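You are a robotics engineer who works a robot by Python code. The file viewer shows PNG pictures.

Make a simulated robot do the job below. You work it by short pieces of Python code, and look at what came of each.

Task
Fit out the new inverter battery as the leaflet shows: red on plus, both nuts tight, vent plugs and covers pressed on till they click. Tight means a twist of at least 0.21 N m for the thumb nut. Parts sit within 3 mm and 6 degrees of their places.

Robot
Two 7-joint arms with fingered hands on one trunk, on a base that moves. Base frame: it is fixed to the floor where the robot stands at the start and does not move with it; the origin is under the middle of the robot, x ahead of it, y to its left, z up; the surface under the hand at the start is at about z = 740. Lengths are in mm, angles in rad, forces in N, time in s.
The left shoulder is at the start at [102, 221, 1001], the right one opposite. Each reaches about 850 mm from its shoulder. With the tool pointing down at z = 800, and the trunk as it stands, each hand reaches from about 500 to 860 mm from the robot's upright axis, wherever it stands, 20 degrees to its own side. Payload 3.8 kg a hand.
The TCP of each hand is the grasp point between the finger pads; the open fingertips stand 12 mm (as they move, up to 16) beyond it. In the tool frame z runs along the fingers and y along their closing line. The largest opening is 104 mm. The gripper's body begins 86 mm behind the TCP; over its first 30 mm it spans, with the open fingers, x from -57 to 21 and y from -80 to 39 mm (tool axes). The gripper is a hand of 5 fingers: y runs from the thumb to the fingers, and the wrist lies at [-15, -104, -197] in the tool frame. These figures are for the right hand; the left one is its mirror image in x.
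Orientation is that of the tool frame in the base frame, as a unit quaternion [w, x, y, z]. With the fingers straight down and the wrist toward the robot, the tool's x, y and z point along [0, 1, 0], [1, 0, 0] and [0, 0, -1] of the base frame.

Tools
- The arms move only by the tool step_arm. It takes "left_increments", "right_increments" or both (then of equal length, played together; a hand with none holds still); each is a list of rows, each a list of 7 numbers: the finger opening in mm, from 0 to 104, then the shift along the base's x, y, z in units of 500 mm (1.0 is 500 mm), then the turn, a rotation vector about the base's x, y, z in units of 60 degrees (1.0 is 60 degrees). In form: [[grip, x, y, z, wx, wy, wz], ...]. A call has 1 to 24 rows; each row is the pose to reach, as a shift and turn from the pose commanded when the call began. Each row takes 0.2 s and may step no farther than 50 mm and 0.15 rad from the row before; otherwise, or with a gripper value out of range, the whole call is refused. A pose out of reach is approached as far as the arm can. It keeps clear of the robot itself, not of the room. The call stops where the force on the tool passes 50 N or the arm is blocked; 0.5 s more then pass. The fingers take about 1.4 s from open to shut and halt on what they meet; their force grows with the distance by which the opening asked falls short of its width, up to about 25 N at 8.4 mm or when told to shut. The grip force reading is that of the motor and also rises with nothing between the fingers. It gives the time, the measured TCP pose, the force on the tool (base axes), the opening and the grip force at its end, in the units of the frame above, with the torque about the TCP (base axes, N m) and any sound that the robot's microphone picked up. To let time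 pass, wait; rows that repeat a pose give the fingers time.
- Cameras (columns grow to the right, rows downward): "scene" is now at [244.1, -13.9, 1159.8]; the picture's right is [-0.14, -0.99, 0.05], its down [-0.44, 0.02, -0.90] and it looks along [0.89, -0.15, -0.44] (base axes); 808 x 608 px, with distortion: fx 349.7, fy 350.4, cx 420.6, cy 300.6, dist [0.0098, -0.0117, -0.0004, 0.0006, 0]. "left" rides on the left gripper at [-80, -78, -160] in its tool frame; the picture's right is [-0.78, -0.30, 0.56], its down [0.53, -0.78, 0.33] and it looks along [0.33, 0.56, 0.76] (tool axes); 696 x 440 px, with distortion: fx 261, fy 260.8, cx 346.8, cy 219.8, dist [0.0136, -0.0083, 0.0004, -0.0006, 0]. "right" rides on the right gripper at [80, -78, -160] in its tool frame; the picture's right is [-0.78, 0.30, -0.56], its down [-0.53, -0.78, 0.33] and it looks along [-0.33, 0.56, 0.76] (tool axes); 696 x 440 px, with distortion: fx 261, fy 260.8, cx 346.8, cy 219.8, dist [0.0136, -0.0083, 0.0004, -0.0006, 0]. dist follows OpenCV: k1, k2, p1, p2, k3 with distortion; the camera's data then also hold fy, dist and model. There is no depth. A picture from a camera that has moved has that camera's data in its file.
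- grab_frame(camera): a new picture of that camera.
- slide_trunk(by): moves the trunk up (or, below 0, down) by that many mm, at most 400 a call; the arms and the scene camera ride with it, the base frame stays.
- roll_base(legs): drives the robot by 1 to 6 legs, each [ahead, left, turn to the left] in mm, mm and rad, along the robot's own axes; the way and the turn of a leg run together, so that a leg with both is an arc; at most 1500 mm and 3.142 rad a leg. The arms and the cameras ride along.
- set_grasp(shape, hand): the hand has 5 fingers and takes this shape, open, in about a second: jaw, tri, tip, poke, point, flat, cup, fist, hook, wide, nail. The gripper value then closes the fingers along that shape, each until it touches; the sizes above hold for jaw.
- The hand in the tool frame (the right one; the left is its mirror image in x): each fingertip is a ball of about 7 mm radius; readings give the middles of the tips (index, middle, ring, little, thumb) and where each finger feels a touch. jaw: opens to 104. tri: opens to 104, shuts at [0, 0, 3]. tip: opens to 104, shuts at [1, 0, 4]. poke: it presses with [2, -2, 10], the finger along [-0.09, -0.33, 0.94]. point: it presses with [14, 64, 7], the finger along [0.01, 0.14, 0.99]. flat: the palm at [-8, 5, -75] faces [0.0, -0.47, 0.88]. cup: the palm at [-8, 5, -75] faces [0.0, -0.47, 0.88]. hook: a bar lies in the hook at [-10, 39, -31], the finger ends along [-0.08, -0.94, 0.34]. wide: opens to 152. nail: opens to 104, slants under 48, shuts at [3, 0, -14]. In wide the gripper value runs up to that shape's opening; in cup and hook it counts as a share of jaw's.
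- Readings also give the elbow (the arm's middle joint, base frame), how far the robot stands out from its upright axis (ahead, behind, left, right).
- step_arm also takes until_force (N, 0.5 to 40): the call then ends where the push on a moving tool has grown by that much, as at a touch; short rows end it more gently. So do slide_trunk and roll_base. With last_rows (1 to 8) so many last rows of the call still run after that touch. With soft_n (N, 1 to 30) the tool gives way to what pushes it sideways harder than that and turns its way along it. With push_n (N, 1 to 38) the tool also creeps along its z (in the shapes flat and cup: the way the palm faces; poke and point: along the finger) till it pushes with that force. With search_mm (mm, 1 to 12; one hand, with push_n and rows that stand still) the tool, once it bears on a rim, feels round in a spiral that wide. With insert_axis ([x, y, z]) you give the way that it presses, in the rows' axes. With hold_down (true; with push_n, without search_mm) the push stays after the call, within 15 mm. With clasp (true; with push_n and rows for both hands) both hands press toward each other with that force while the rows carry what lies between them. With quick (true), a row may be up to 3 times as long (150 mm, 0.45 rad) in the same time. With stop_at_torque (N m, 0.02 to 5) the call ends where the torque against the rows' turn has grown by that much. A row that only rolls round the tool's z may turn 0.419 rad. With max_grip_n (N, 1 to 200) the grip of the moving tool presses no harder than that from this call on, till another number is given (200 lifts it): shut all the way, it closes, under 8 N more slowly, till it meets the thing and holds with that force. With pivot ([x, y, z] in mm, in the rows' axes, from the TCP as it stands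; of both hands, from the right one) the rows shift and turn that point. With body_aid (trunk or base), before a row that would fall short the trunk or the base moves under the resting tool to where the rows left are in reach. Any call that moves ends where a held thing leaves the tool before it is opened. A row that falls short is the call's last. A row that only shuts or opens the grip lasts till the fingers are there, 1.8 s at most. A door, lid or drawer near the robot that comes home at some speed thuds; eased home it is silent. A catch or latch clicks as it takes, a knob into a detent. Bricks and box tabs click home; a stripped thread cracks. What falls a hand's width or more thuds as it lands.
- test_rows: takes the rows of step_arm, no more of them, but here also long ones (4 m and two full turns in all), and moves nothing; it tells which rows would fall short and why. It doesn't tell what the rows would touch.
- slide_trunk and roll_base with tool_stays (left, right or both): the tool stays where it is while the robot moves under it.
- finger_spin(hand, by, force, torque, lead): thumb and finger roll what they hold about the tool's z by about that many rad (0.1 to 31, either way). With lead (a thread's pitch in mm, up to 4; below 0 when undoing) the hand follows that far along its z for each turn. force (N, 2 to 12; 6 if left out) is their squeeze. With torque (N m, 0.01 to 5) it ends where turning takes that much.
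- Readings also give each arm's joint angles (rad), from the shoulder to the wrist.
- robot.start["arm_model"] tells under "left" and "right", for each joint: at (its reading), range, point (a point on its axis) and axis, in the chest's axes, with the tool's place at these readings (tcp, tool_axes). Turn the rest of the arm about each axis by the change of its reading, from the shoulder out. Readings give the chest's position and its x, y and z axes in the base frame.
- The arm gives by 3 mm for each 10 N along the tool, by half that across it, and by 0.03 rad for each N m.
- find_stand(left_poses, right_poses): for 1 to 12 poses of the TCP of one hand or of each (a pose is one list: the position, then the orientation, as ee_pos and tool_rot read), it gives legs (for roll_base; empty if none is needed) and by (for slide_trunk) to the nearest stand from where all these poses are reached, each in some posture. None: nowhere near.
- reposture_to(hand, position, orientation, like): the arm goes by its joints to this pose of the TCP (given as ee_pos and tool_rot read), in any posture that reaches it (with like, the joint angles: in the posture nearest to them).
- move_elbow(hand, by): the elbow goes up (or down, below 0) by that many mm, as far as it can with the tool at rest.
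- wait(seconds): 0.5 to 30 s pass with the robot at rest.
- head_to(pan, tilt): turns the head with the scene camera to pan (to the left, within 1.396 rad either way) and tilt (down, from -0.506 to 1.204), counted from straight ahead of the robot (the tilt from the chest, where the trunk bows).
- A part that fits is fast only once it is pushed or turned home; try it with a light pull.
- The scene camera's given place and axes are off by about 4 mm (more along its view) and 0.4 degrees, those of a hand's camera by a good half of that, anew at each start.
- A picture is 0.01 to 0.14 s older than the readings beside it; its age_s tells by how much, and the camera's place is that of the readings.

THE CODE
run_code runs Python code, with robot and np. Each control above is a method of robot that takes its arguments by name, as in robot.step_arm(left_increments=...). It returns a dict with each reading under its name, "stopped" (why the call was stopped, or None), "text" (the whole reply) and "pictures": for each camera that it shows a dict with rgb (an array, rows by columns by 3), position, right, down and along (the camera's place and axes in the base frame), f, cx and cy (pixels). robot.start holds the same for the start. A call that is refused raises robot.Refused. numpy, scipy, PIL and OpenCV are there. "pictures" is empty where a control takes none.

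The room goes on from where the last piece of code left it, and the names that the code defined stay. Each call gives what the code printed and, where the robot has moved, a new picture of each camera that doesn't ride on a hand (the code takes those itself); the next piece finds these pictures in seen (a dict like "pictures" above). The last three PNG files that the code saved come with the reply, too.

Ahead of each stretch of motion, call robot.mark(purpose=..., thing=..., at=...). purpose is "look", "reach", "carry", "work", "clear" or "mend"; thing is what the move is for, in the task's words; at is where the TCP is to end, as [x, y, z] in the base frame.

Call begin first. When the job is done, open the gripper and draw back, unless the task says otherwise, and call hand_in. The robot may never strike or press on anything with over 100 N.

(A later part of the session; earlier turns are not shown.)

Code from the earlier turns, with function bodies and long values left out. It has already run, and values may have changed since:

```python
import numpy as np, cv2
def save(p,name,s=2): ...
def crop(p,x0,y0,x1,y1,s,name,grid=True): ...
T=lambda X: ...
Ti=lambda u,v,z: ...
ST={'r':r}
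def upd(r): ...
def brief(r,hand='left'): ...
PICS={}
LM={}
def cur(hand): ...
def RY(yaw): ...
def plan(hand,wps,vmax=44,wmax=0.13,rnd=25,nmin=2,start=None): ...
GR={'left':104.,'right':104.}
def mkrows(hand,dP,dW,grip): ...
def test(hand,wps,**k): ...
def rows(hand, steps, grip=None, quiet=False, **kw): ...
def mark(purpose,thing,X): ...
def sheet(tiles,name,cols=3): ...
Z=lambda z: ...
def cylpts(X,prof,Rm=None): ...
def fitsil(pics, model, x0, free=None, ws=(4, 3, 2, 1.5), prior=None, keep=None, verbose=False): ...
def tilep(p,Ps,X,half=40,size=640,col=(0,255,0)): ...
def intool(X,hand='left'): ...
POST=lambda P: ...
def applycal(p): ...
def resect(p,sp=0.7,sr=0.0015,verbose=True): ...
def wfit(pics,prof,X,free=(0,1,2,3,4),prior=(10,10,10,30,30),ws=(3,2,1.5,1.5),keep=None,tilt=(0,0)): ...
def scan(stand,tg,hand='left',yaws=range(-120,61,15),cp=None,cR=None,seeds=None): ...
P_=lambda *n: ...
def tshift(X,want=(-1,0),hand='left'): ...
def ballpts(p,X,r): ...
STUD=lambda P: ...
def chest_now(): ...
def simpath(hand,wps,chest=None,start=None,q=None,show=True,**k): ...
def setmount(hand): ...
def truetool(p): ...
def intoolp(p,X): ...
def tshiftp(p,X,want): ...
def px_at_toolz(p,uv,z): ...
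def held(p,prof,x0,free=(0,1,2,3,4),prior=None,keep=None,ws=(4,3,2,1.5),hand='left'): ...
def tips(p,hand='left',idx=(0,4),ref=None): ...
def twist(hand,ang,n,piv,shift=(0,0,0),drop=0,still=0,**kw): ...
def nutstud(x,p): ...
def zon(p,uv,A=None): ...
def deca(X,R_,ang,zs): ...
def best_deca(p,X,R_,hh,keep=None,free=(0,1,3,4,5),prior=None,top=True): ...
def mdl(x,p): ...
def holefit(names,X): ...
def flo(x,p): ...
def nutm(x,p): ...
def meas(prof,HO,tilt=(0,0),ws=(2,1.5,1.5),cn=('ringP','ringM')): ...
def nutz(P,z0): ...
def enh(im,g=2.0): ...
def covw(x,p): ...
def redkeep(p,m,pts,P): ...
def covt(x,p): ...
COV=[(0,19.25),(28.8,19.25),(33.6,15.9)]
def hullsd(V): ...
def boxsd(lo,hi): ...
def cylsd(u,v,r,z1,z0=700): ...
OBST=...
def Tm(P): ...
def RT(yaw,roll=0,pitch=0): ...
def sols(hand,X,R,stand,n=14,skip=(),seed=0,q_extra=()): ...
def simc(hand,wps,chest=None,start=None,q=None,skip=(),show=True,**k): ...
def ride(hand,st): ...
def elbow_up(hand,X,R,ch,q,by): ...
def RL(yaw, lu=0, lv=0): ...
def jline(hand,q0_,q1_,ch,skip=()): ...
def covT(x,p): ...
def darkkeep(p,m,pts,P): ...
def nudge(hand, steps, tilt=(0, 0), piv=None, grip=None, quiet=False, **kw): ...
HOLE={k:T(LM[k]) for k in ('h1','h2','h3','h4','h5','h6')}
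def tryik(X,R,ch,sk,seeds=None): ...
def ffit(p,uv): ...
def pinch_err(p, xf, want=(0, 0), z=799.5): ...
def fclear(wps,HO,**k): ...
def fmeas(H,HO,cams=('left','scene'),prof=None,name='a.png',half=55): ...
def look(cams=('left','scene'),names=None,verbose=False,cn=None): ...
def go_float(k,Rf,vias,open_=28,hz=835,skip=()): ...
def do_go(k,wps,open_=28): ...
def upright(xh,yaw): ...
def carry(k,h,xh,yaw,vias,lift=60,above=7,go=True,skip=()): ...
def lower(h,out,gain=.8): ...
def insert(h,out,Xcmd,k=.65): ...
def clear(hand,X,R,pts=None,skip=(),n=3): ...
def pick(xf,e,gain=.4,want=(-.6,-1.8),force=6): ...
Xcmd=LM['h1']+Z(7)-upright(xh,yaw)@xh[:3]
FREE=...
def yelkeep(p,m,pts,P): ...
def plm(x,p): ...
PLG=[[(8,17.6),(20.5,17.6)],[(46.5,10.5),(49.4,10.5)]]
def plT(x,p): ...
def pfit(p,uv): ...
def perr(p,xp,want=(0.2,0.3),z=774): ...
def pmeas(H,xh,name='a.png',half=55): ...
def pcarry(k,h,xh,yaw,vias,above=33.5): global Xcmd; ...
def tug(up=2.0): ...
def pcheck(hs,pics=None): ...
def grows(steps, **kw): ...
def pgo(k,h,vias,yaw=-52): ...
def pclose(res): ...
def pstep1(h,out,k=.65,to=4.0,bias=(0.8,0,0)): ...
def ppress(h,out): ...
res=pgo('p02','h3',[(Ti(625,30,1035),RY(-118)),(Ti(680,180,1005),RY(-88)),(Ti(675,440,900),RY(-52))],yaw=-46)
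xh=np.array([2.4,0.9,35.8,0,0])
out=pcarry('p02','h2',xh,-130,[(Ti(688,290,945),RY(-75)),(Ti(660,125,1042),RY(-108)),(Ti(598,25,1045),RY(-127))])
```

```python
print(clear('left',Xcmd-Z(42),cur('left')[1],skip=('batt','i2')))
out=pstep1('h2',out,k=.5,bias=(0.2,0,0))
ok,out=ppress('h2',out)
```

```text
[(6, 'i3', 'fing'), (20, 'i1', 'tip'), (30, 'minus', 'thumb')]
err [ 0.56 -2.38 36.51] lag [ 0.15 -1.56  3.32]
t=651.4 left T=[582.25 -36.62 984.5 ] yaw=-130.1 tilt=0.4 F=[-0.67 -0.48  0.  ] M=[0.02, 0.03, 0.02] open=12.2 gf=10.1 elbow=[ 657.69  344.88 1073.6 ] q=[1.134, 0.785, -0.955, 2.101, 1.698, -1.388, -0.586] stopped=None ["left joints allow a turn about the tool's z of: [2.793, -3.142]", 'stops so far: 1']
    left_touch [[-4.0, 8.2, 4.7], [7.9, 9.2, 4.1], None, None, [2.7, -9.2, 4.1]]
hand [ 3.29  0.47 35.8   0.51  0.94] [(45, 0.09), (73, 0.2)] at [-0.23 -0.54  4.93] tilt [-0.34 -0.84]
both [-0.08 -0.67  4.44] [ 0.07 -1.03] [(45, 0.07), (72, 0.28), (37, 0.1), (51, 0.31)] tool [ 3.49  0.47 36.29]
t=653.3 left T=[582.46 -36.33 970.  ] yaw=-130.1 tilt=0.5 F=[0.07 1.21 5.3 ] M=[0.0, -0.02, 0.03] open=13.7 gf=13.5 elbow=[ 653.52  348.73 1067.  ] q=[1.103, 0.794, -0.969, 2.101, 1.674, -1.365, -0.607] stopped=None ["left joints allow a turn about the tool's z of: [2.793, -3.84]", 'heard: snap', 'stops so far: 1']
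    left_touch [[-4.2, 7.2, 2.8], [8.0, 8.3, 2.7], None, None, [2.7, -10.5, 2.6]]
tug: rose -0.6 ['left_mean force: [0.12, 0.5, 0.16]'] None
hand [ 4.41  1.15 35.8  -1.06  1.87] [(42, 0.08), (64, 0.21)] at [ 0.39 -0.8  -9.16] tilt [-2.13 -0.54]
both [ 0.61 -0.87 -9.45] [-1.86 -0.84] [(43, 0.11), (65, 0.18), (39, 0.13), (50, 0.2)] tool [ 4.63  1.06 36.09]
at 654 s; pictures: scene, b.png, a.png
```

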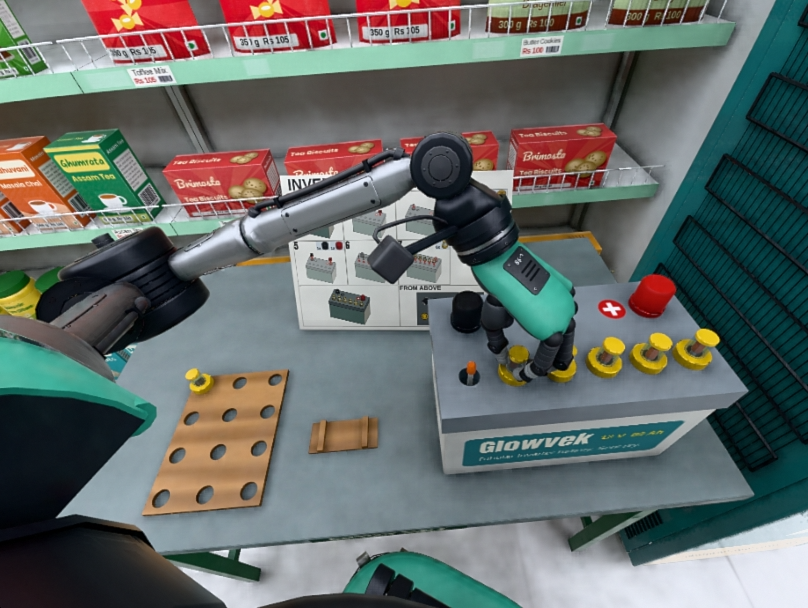

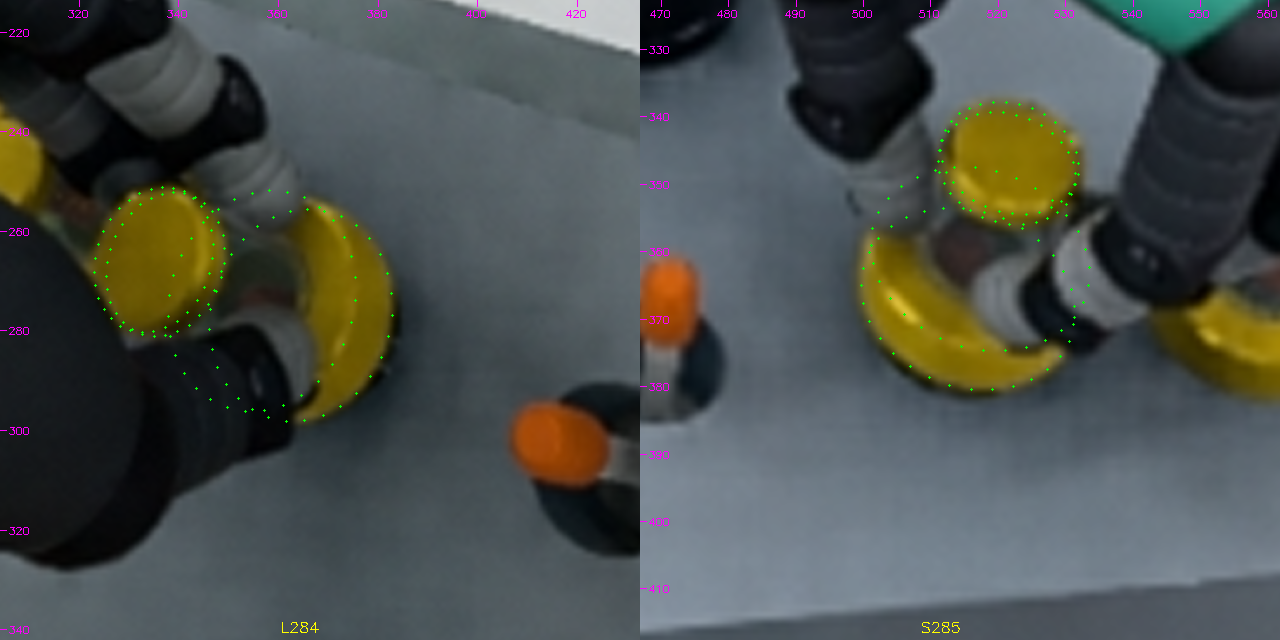

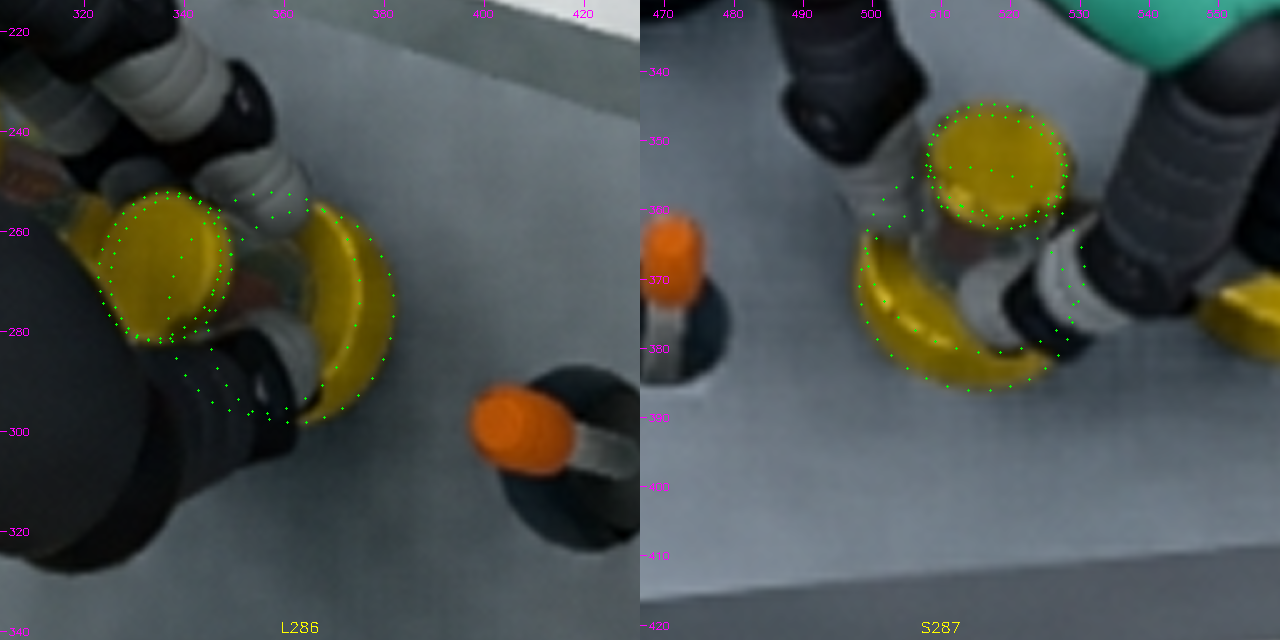

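```python
r=tug(1.6)
if r['left_mean force'][2]<-.8:
    res=pgo('p12','h2',[(Ti(635,70,1035),RY(-118)),(Ti(700,210,1000),RY(-85)),(Ti(730,440,900),RY(-46))],yaw=-40)
    if res: xh=pclose(res)
```

```text
tug: rose 2.1 ['left_mean force: [-0.25, 0.12, -3.15]'] None
scene [0.49 0.58] [(41, 0.2), (25, 0.25)]
   n=19 err 0.1 q4max 2.28 [(12, 'i3', 'tip', 0), (23, 'i1', 'tip', 0), (26, 'table', 'tip', 18), (34, 'batt', 'tip', 0)] q [ 1.28  2.06 -1.98  1.81  2.58 -0.35 -1.37] elbow [ 425.  564. 1207.]
test 19 every row is in reach
left fingertips at the last pose, as now bent (base frame): [[845.0, 161.0, 774.0], [862.0, 166.0, 775.0], [868.0, 188.0, 844.0], [878.0, 196.0, 848.0], [841.0, 185.0, 775.0]]
open 36.0 None
t=660.8 left T=[727.45 467.83 778.  ] yaw=-39.8 tilt=0.3 F=[ 0.04 -0.09 -0.1 ] M=[0.0, -0.01, 0.0] open=39.1 gf=0.1 elbow=[ 420.22  568.32 1203.7 ] q=[1.335, 2.072, -2.012, 1.813, 2.498, -0.367, -1.299] stopped=None ["left joints allow a turn about the tool's z of: [2.618, -0.698]", 'stops so far: 1']
[728.84 468.1 ] [(39, 0.52), (63, 0.12)] err [ 0.17 -0.54 -1.92] lag [-1.28 -0.58  1.16]
t=662.9 left T=[727.94 468.23 779.  ] yaw=-39.8 tilt=0.3 F=[0.  0.  0.4] M=[-0.01, 0.03, 0.0] open=13.3 gf=9.9 elbow=[ 420.72  566.48 1202.8 ] q=[1.335, 2.068, -2.012, 1.81, 2.496, -0.367, -1.297] stopped=None ["left joints allow a turn about the tool's z of: [2.618, -0.698]", 'stops so far: 1']
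    left_touch [[-6.3, 6.9, 5.0], [6.8, 9.1, 4.3], None, None, [1.0, -10.6, 3.0]]
held [ 1.76  1.01 38.2  -0.39  2.43] [(18, 0.33), (72, 0.15)]
at 663 s; pictures: scene, b.png, a.png
```

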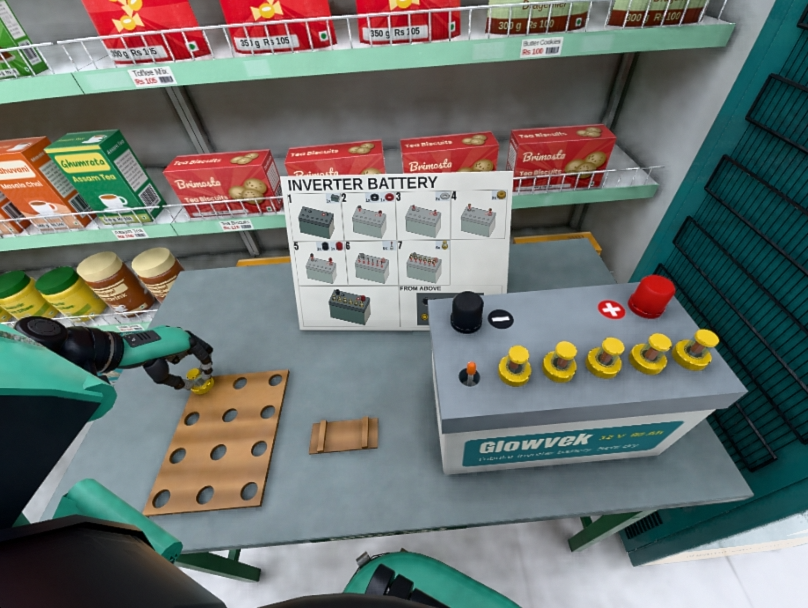

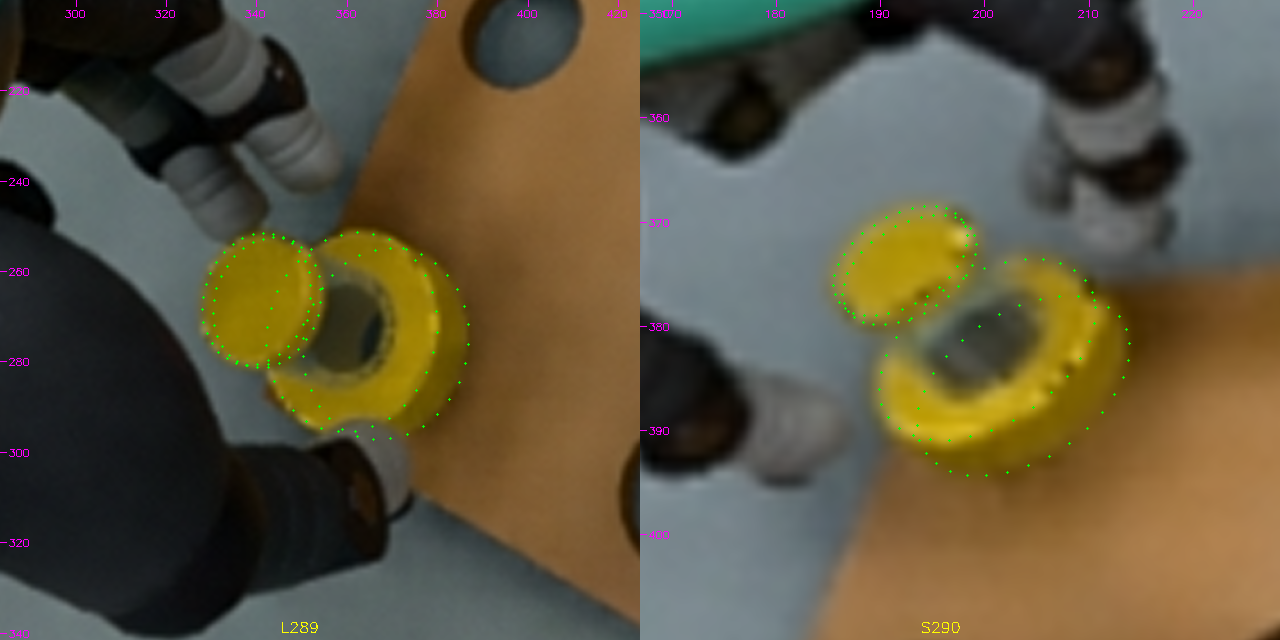

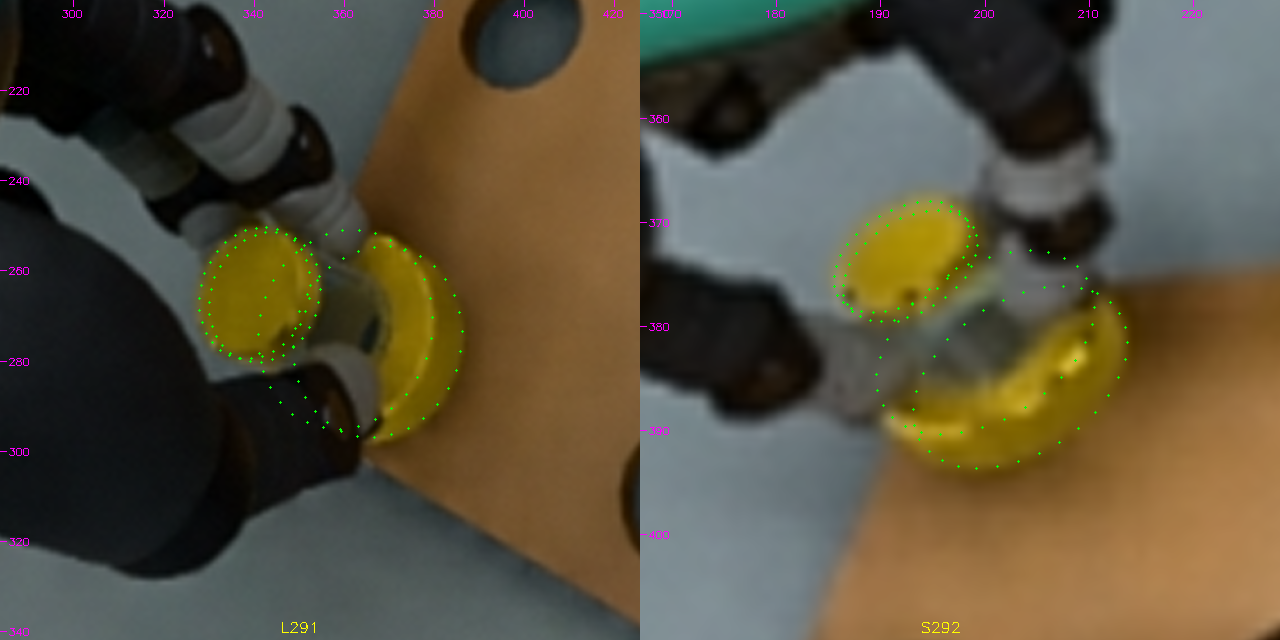

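```python
xh=np.array([1.9,0.5,37.8,0,0.3])
print(clear('left',LM['h1']+Z(28),RY(-130),skip=('batt','i1')))
out=pcarry('p12','h1',xh,-130,[(Ti(715,320,935),RY(-68)),(Ti(660,150,1035),RY(-108)),(Ti(600,55,1042),RY(-128))])
```

```text
[(4, 'i2', 'fing'), (34, 'minus', 'fing'), (50, 'i3', 'fing')]
   n=17 err 0.1 q4max 2.28 [(22, 'i2', 'tip', 16), (46, 'table', 'tip', 0), (49, 'minus', 'tip', 16), (59, 'batt', 'tip', 16)] q [ 1.15  0.97 -0.87  2.21  1.85 -1.41 -0.61] elbow [ 648.  394. 1098.]
   held part [(9, 'i1', 16), (22, 'table', 0), (29, 'i2', 16), (35, 'batt', 16), (49, 'minus', 15)]
test 18 every row is in reach
left fingertips at the last pose, as now bent (base frame): [[535.0, -196.0, 965.0], [541.0, -212.0, 965.0], [568.0, -217.0, 1027.0], [574.0, -226.0, 1034.0], [563.0, -191.0, 966.0]]
t=666.7 left T=[ 585.29   13.89 1014.1 ] yaw=-129.7 tilt=0.5 F=[ 0.4  -0.49  0.1 ] M=[0.0, 0.02, -0.01] open=11.4 gf=10.5 elbow=[ 651.16  389.11 1097.7 ] q=[1.162, 0.962, -0.885, 2.201, 1.852, -1.412, -0.606] stopped=None ["left joints allow a turn about the tool's z of: [2.793, -0.698]", 'stops so far: 1']
    left_touch [[-6.9, 6.2, 3.6], [8.1, 9.2, 4.4], None, None, [1.3, -9.8, 2.9]]
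hand [ 1.58  0.34 37.8  -0.48  0.78] [(47, 0.09), (65, 0.21)] at [ 1.77 -0.66 32.32] tilt [-0.35 -0.06]
both [ 1.97 -0.43 32.78] [-0.09 -0.45] [(47, 0.09), (67, 0.25), (46, 0.17), (51, 0.47)] tool [ 1.58  0.03 37.34]
at 667 s; pictures: scene, a.png
```

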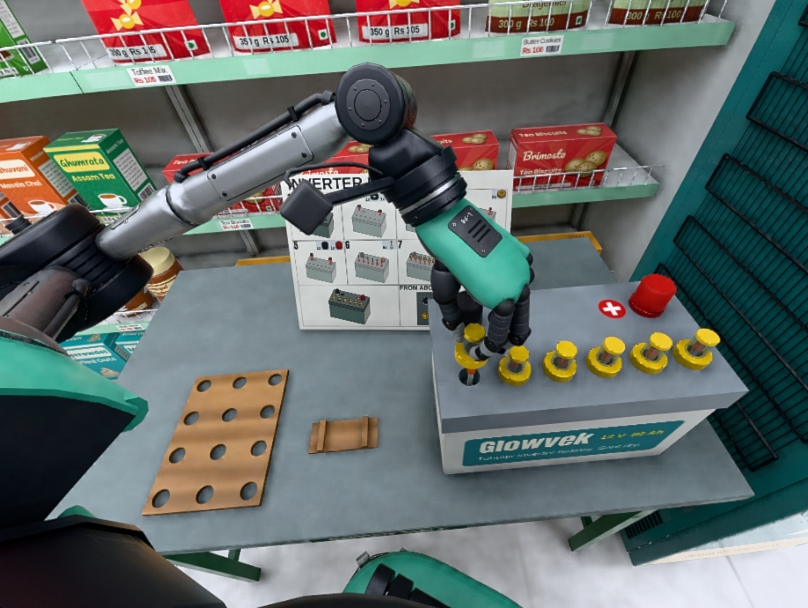

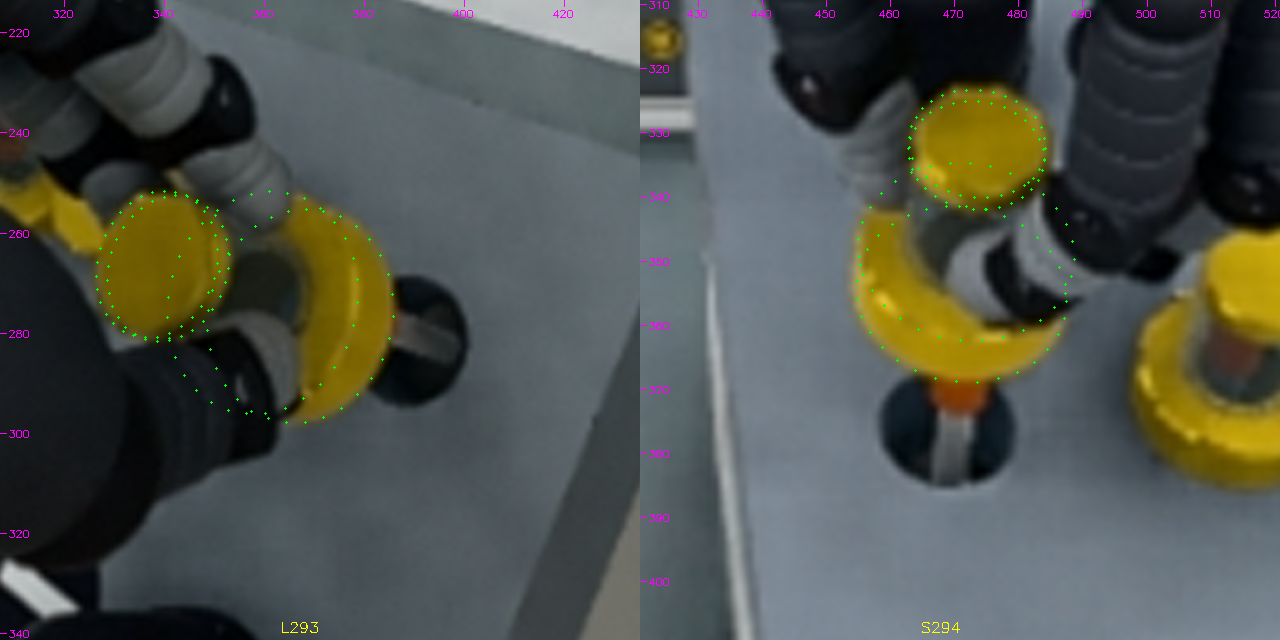

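```python
def ppress(h,out):
    H=LM[h]; xh,e,xw,Lp,Sp=out; em=(e+2*(xw[:3]-T(H)))/3
    if np.hypot(em[0],em[1])>2.0: print('NOT PRESSED',em); return False,out
    D=em[2]+8.5; mark('work','vent plug',cur('left')[0]-Z(D))
    r=rows('left',[(-em[0]*.7,-em[1]*.7,-z) for z in (1.5,D*.4,D*.65,D*.85,D,D+2,D+4)],until_force=6)
    snap='snap' in r['text'] or 'click' in r['text']
    if snap: tug(2.6 if r['stopped'] else 4.2)
    out=pmeas(H,xh); return snap,out
out=pstep1('h1',out,k=.5,bias=(0,0,0))
ok,out=ppress('h1',out)
```

```text
err [ 1.9  -0.51 32.63] lag [ 1.68 -1.35 -1.26]
t=667.8 left T=[583.34  14.21 984.5 ] yaw=-129.7 tilt=0.5 F=[-0.75 -0.29 -0.6 ] M=[0.0, -0.02, 0.0] open=11.4 gf=9.5 elbow=[ 644.4   401.29 1093.6 ] q=[1.117, 0.988, -0.937, 2.213, 1.803, -1.349, -0.648] stopped=None ["left joints allow a turn about the tool's z of: [2.793, -0.698]", 'stops so far: 1']
    left_touch [[-7.0, 6.4, 3.4], [8.0, 9.1, 3.9], None, None, [1.9, -9.3, 2.8]]
L295 no landmarks
hand [ 0.82  0.16 37.8  -0.19 -0.34] [(48, 0.08), (66, 0.2)] at [ 1.16 -1.94  2.82] tilt [0.39 0.59]
both [ 1.17 -1.66  2.92] [0.71 0.4 ] [(47, 0.12), (65, 0.21), (42, 0.36), (50, 0.23)] tool [ 0.65 -0.06 37.69]
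NOT PRESSED [ 1.17 -1.75  2.89]
at 668 s; pictures: scene, b.png
```

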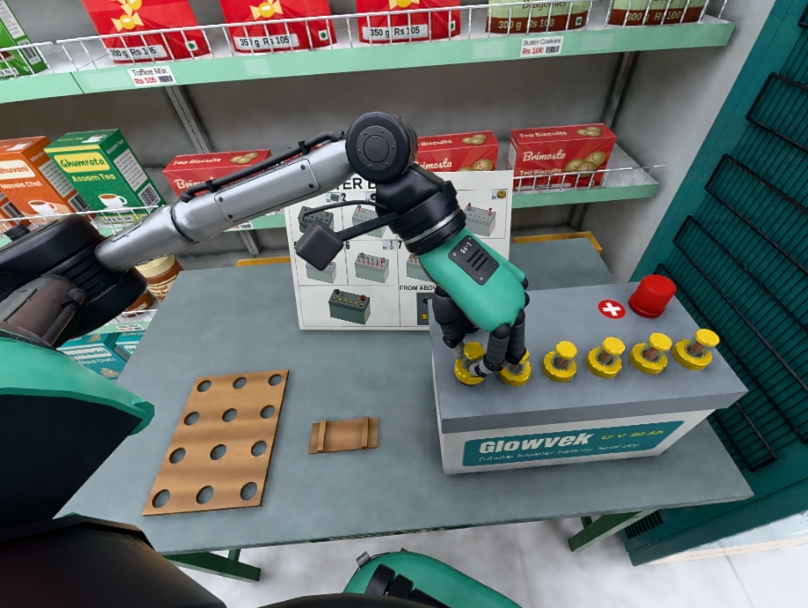

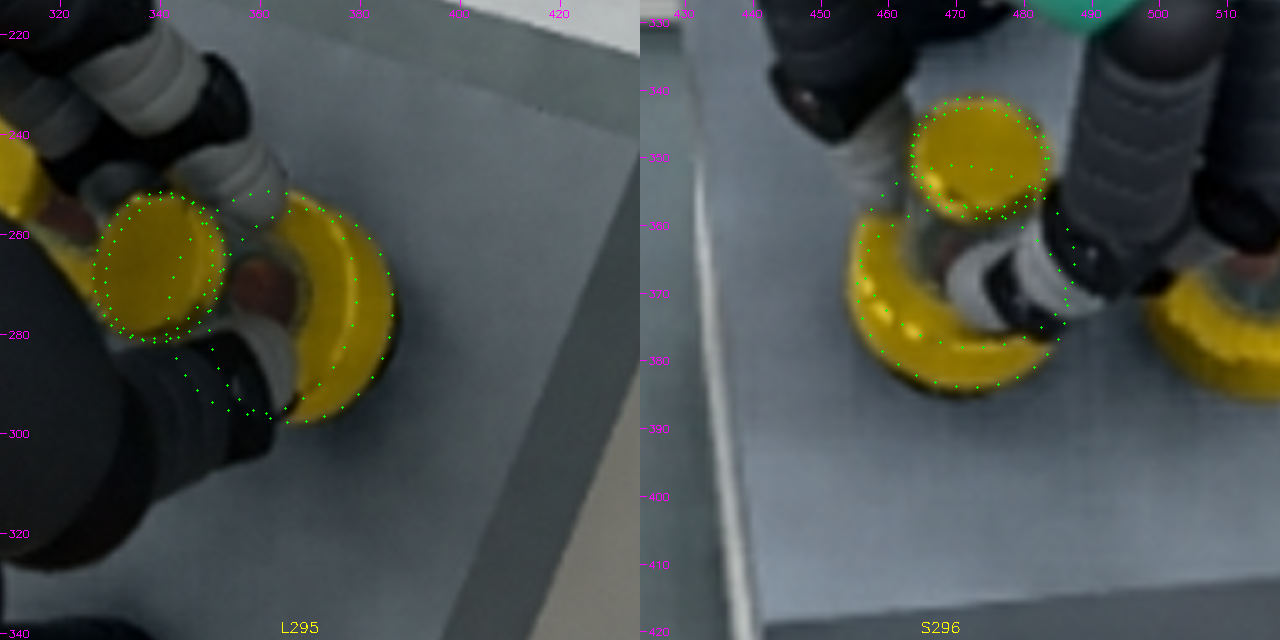

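```python
D=11.8; mark('work','vent plug',cur('left')[0]-Z(D))
r=rows('left',[(-.6,.7,-z) for z in (1.5,D*.4,D*.65,D*.85,D,D+2,D+4)],until_force=6)
if 'snap' in r['text']: tug(2.6 if r['stopped'] else 4.2)
out=pmeas(LM['h1'],out[0])
```

```text
t=670.0 left T=[583.24  15.57 972.9 ] yaw=-130.0 tilt=0.3 F=[0.16 0.7  1.2 ] M=[-0.05, -0.02, -0.03] open=11.8 gf=14.2 elbow=[ 642.81  404.53 1089.1 ] q=[1.087, 1.0, -0.948, 2.22, 1.782, -1.328, -0.665] stopped=stopped in row 7 (left hand): the force on the tool changed by as much as was asked; the commanded pose now lies on the row's line, as far along as the tool got ["left joints allow a turn about the tool's z of: [2.793, -0.698]", 'heard: snap', 'stops so far: 1', "stopped in row 7 (left hand): the force on the tool changed by as much as was asked; the commanded pose now lies on the row's line, as far along as the tool got"]
    left_touch [[-6.0, 6.0, 4.0], [8.2, 8.8, 4.1], None, None, [1.7, -9.8, 3.9]]
tug: rose 1.1 ['left_mean force: [0.35, 0.11, -3.26]'] None
L297 no landmarks
hand [ 2.86  1.13 37.8  -1.74  2.16] [(45, 0.1), (64, 0.15)] at [ 1.06 -1.26 -8.92] tilt [-2.44 -0.34]
both [ 0.93 -1.33 -9.39] [-2.14 -0.25] [(46, 0.17), (63, 0.18), (40, 0.18), (49, 0.34)] tool [ 2.81  1.26 38.27]
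at 671 s; pictures: scene, a.png
```

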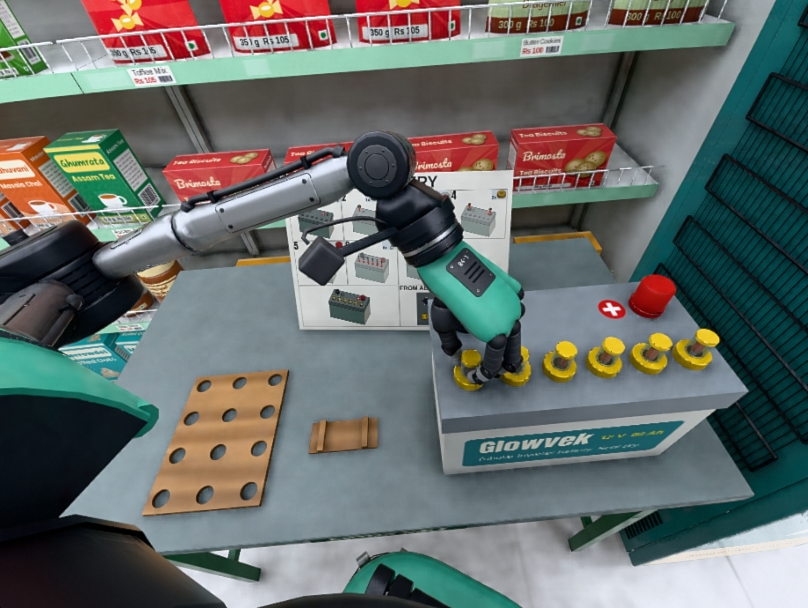

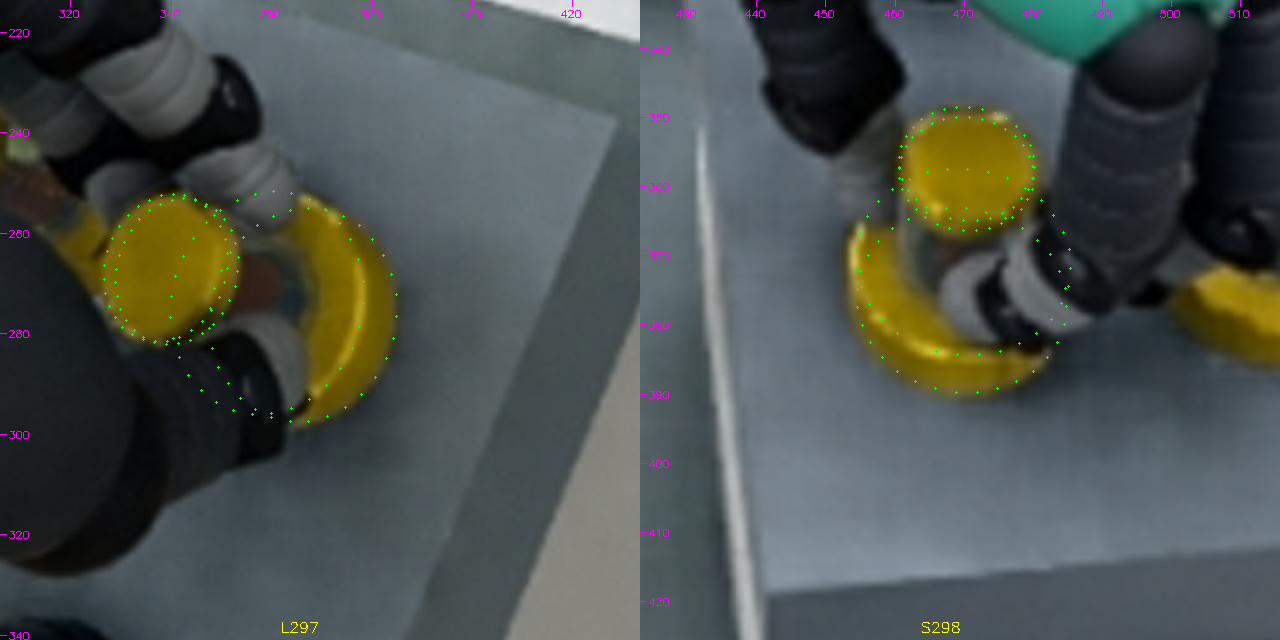

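```python
OBST['i1']=cylsd(*HOLE['h1'][:2],12,987)
X0,R=cur('left'); Xe=Ti(690,200,1080)
wps=[(X0+Z(60),None),(Xe,RY(-95))]
simc('left',wps,skip=('i1',),rnd=20); t=test('left',wps,rnd=20)
if 'every row' in t['text']:
    mark('clear','vent plug',Xe); grows([(0,0,-1.2,0),(0,0,-1.2,36)]); print(ST['r']['left_opening'],ST['r'].get('left_touch'))
    dP,dW=plan('left',wps,rnd=20); rw=mkrows('left',dP,dW,None)
    for a,w in zip(dP,rw): w[0]=104. if a[2]>65 else 36.
    r=upd(robot.step_arm(left_increments=rw)); GR['left']=104; brief(r)
    Lp,Sp,Rp=look(('left','scene','right')); save(Lp,'a.png'); crop(Sp,400,250,780,480,4,'b.png',grid=False)
    for h in HOLE:
        x,q,Ps=wfit([Lp,Sp],PLG,LM[h]-Z(9),prior=(5,5,5,10,10),keep=yelkeep); print(h,x[:3]-T(LM[h]),x[3:],q)
    for nm,c,kp in (('red',(666.3,-236.5),redkeep),('black',(666.7,3.7),darkkeep)):
        x,q=fitsil([Lp,Sp],lambda x,p:[cylpts(Ti(*x),[(-8,20.5),(0,20.5)]+COV)],[*c,952.7],prior=[5,5,5],keep=kp,ws=(2.5,2,1.5)); print(nm,x,q)
```

```text
n=8 err 0.0 q4max 2.26 [(10, 'i2', 'tip', 0), (37, 'batt', 'tip', 0), (43, 'minus', 'tip', 0), (57, 'i3', 'fing', 0)] q [ 1.08  1.85 -0.71  2.19  2.3  -1.22 -0.79] elbow [ 495.  544. 1228.]
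test 8 every row is in reach
left fingertips at the last pose, as now bent (base frame): [[701.0, -68.0, 1077.0], [716.0, -79.0, 1077.0], [738.0, -70.0, 1146.0], [749.0, -74.0, 1151.0], [720.0, -50.0, 1078.0]]
34.4 None
t=675.0 left T=[ 690.51  196.93 1079.1 ] yaw=-95.0 tilt=0.5 F=[-0.91  0.4   0.  ] M=[-0.01, -0.01, -0.01] open=102.5 gf=0.0 elbow=[ 497.24  542.85 1221.6 ] q=[1.119, 1.833, -0.744, 2.192, 2.279, -1.225, -0.77] stopped=None ["left joints allow a turn about the tool's z of: [1.222, -0.873]", 'stops so far: 1']
h1 [-0.03  0.14 -7.92] [ 0.23 -1.06] [(52, 0.11), (25, 0.47), (71, 0.16), (46, 0.21)]
h2 [ 0.08  0.32 -8.14] [ 0.16 -0.52] [(37, 0.26), (23, 0.24), (70, 0.15), (46, 0.22)]
h3 [ 0.08 -0.12 -8.22] [-0.87 -1.14] [(45, 0.31), (23, 0.39), (70, 0.15), (49, 0.19)]
h4 [ 0.    0.12 -8.69] [ 0.93 -0.15] [(36, 0.36), (18, 0.33), (69, 0.15), (44, 0.39)]
h5 [ 0.17 -0.3  -7.72] [-2.06 -1.94] [(25, 0.19), (21, 0.5), (67, 0.13), (52, 0.17)]
h6 [ 0.48 -1.09 -8.61] [-2.23 -1.47] [(33, 0.38), (26, 0.12), (65, 0.15), (53, 0.2)]
red [ 664.76 -234.49  953.78] [(72, 0.24), (100, 0.3)]
black [666.92   4.05 952.87] [(85, 0.14), (99, 0.19)]
at 675 s; pictures: scene, a.png, b.png
```

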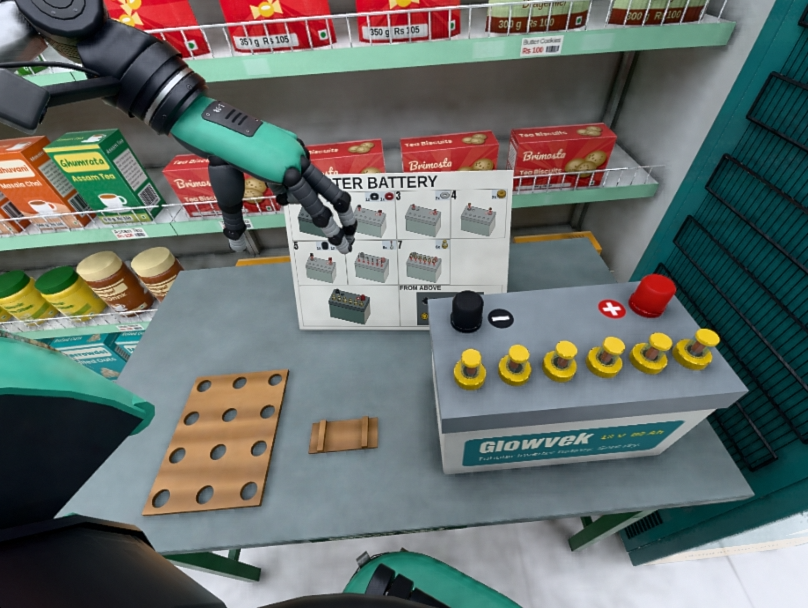

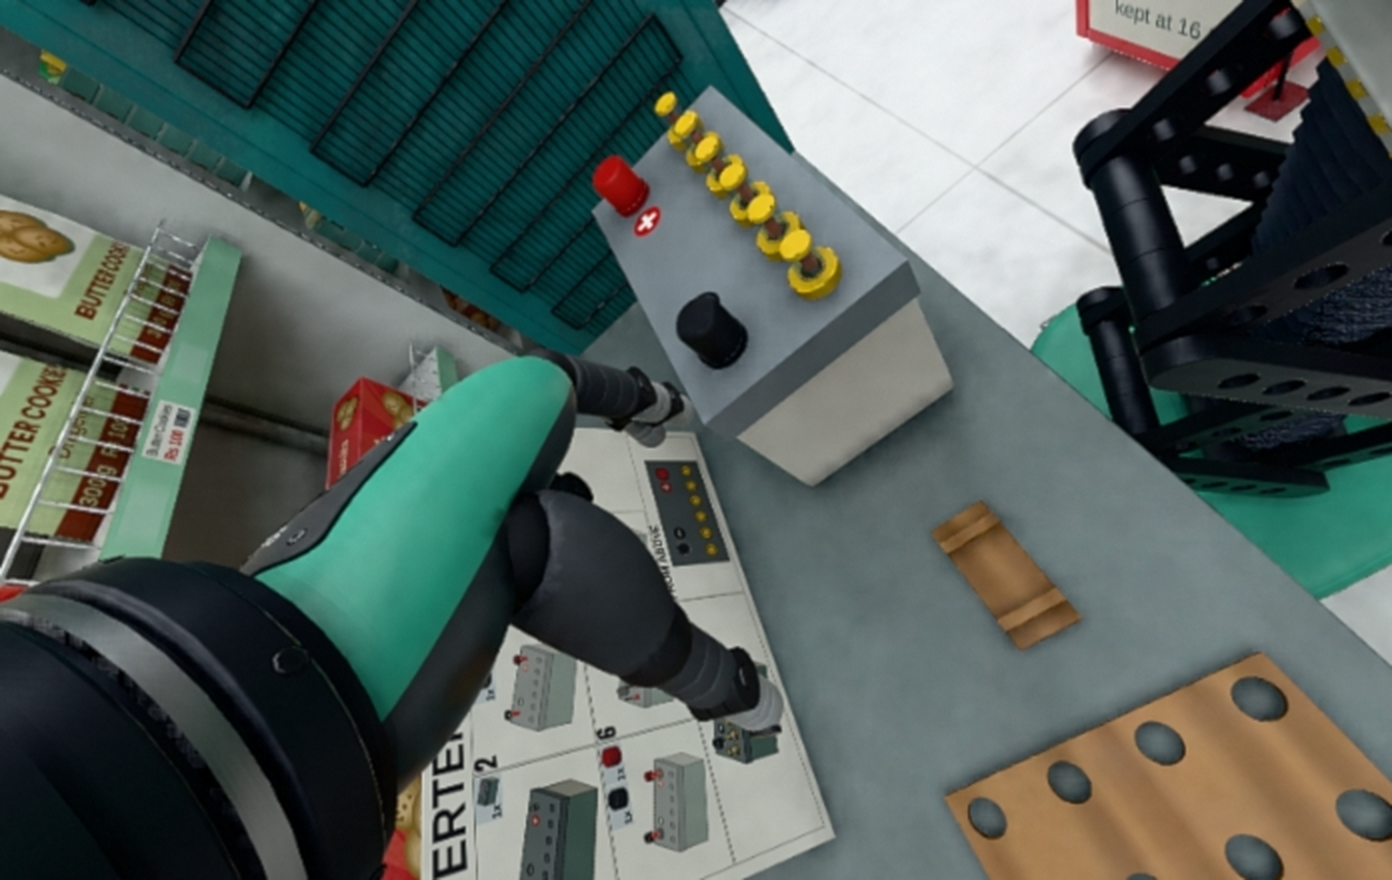

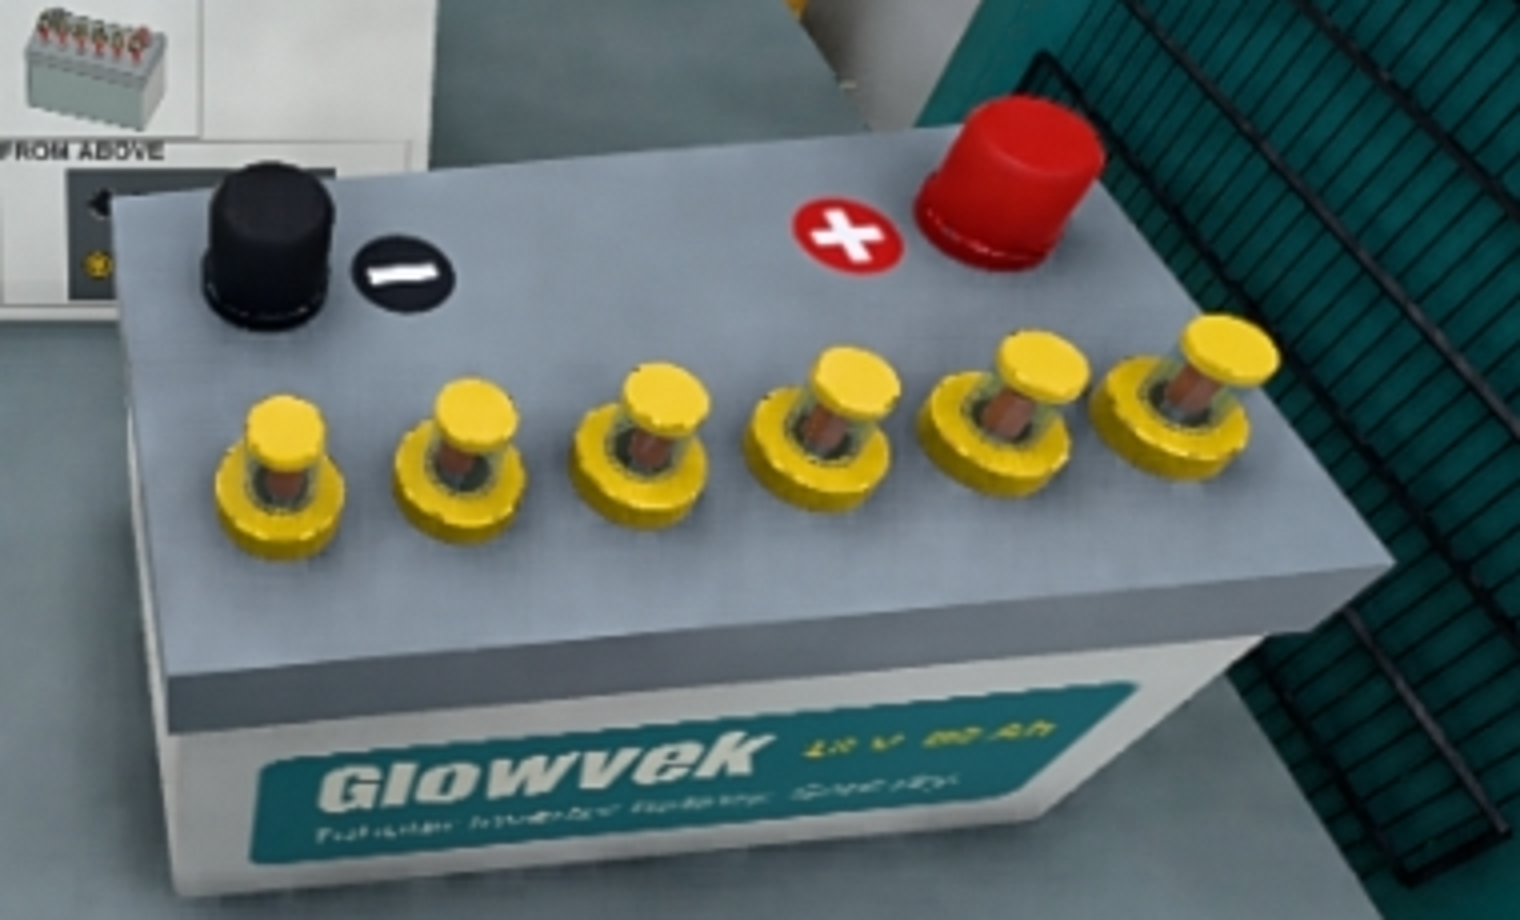

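```python
def redm(x,p): return [cylpts(Ti(x[0],x[1],x[2]),COV),cylpts(Ti(x[3],x[4],944.3),[(0,20.5),(8,20.5)])]
pics=[Sp,PICS['L149'],PICS['L166'],PICS['R165'],PICS['R160'],PICS['L173']]
x,q=fitsil(pics[:4],redm,[666.3,-236.5,952.7,665.5,-235.5],prior=[5,5,5,5,5],keep=redkeep,ws=(2.5,2,1.5)); print(x,q)
sheet([tilep(p,redm(x,p),Ti(666.3,-236.5,965),45,size=480) for p in pics[:4]],'a.png',2)
r=ST['r']; print(r['left_opening'],r['right_opening'],r['left_contact_force'],r['right_contact_force'])
```

```text
[ 665.93 -235.78  953.86  665.52 -235.68] [(71, 0.15), (57, 0.14), (59, 0.14), (41, 0.08), (60, 0.2), (44, 0.09), (63, 0.27), (42, 0.12)]
102.5 54.0 [-0.7, 0.7, 0.0] [-0.3, -0.2, 0.0]
at 675 s; pictures: a.png
```

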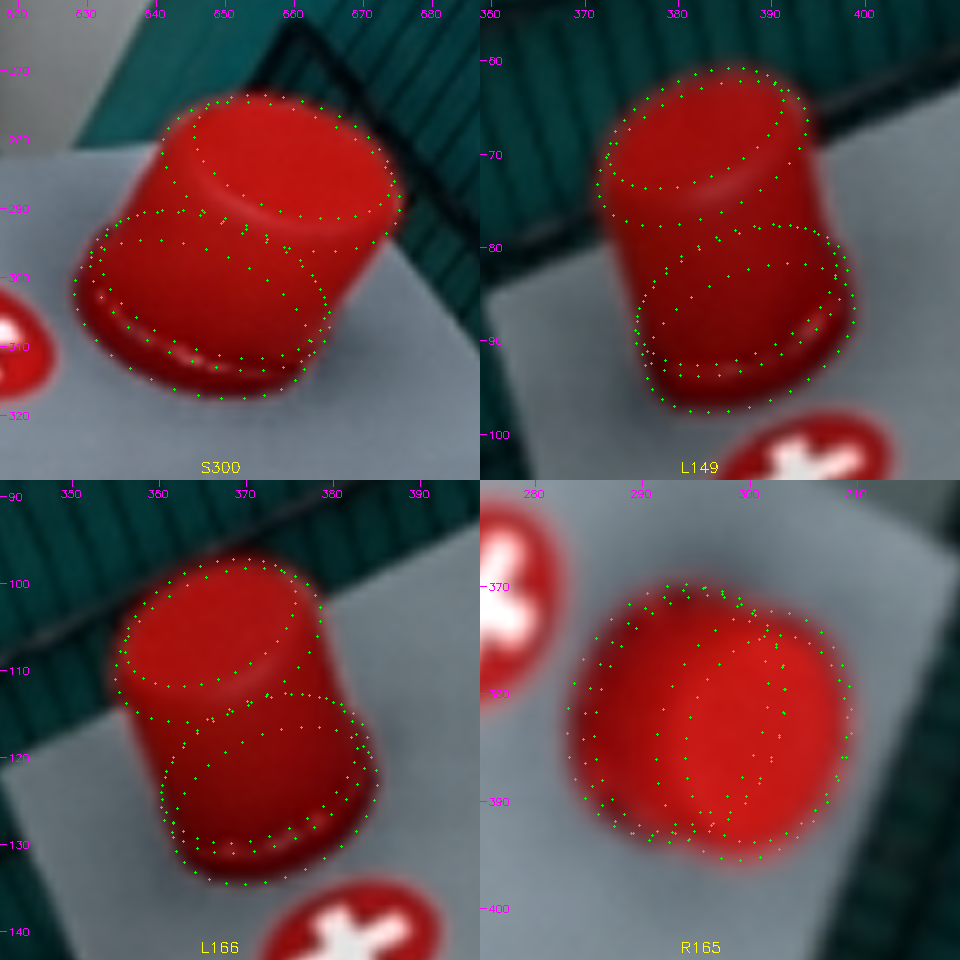

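Request:
hand_in()

```text
Handed in.
```

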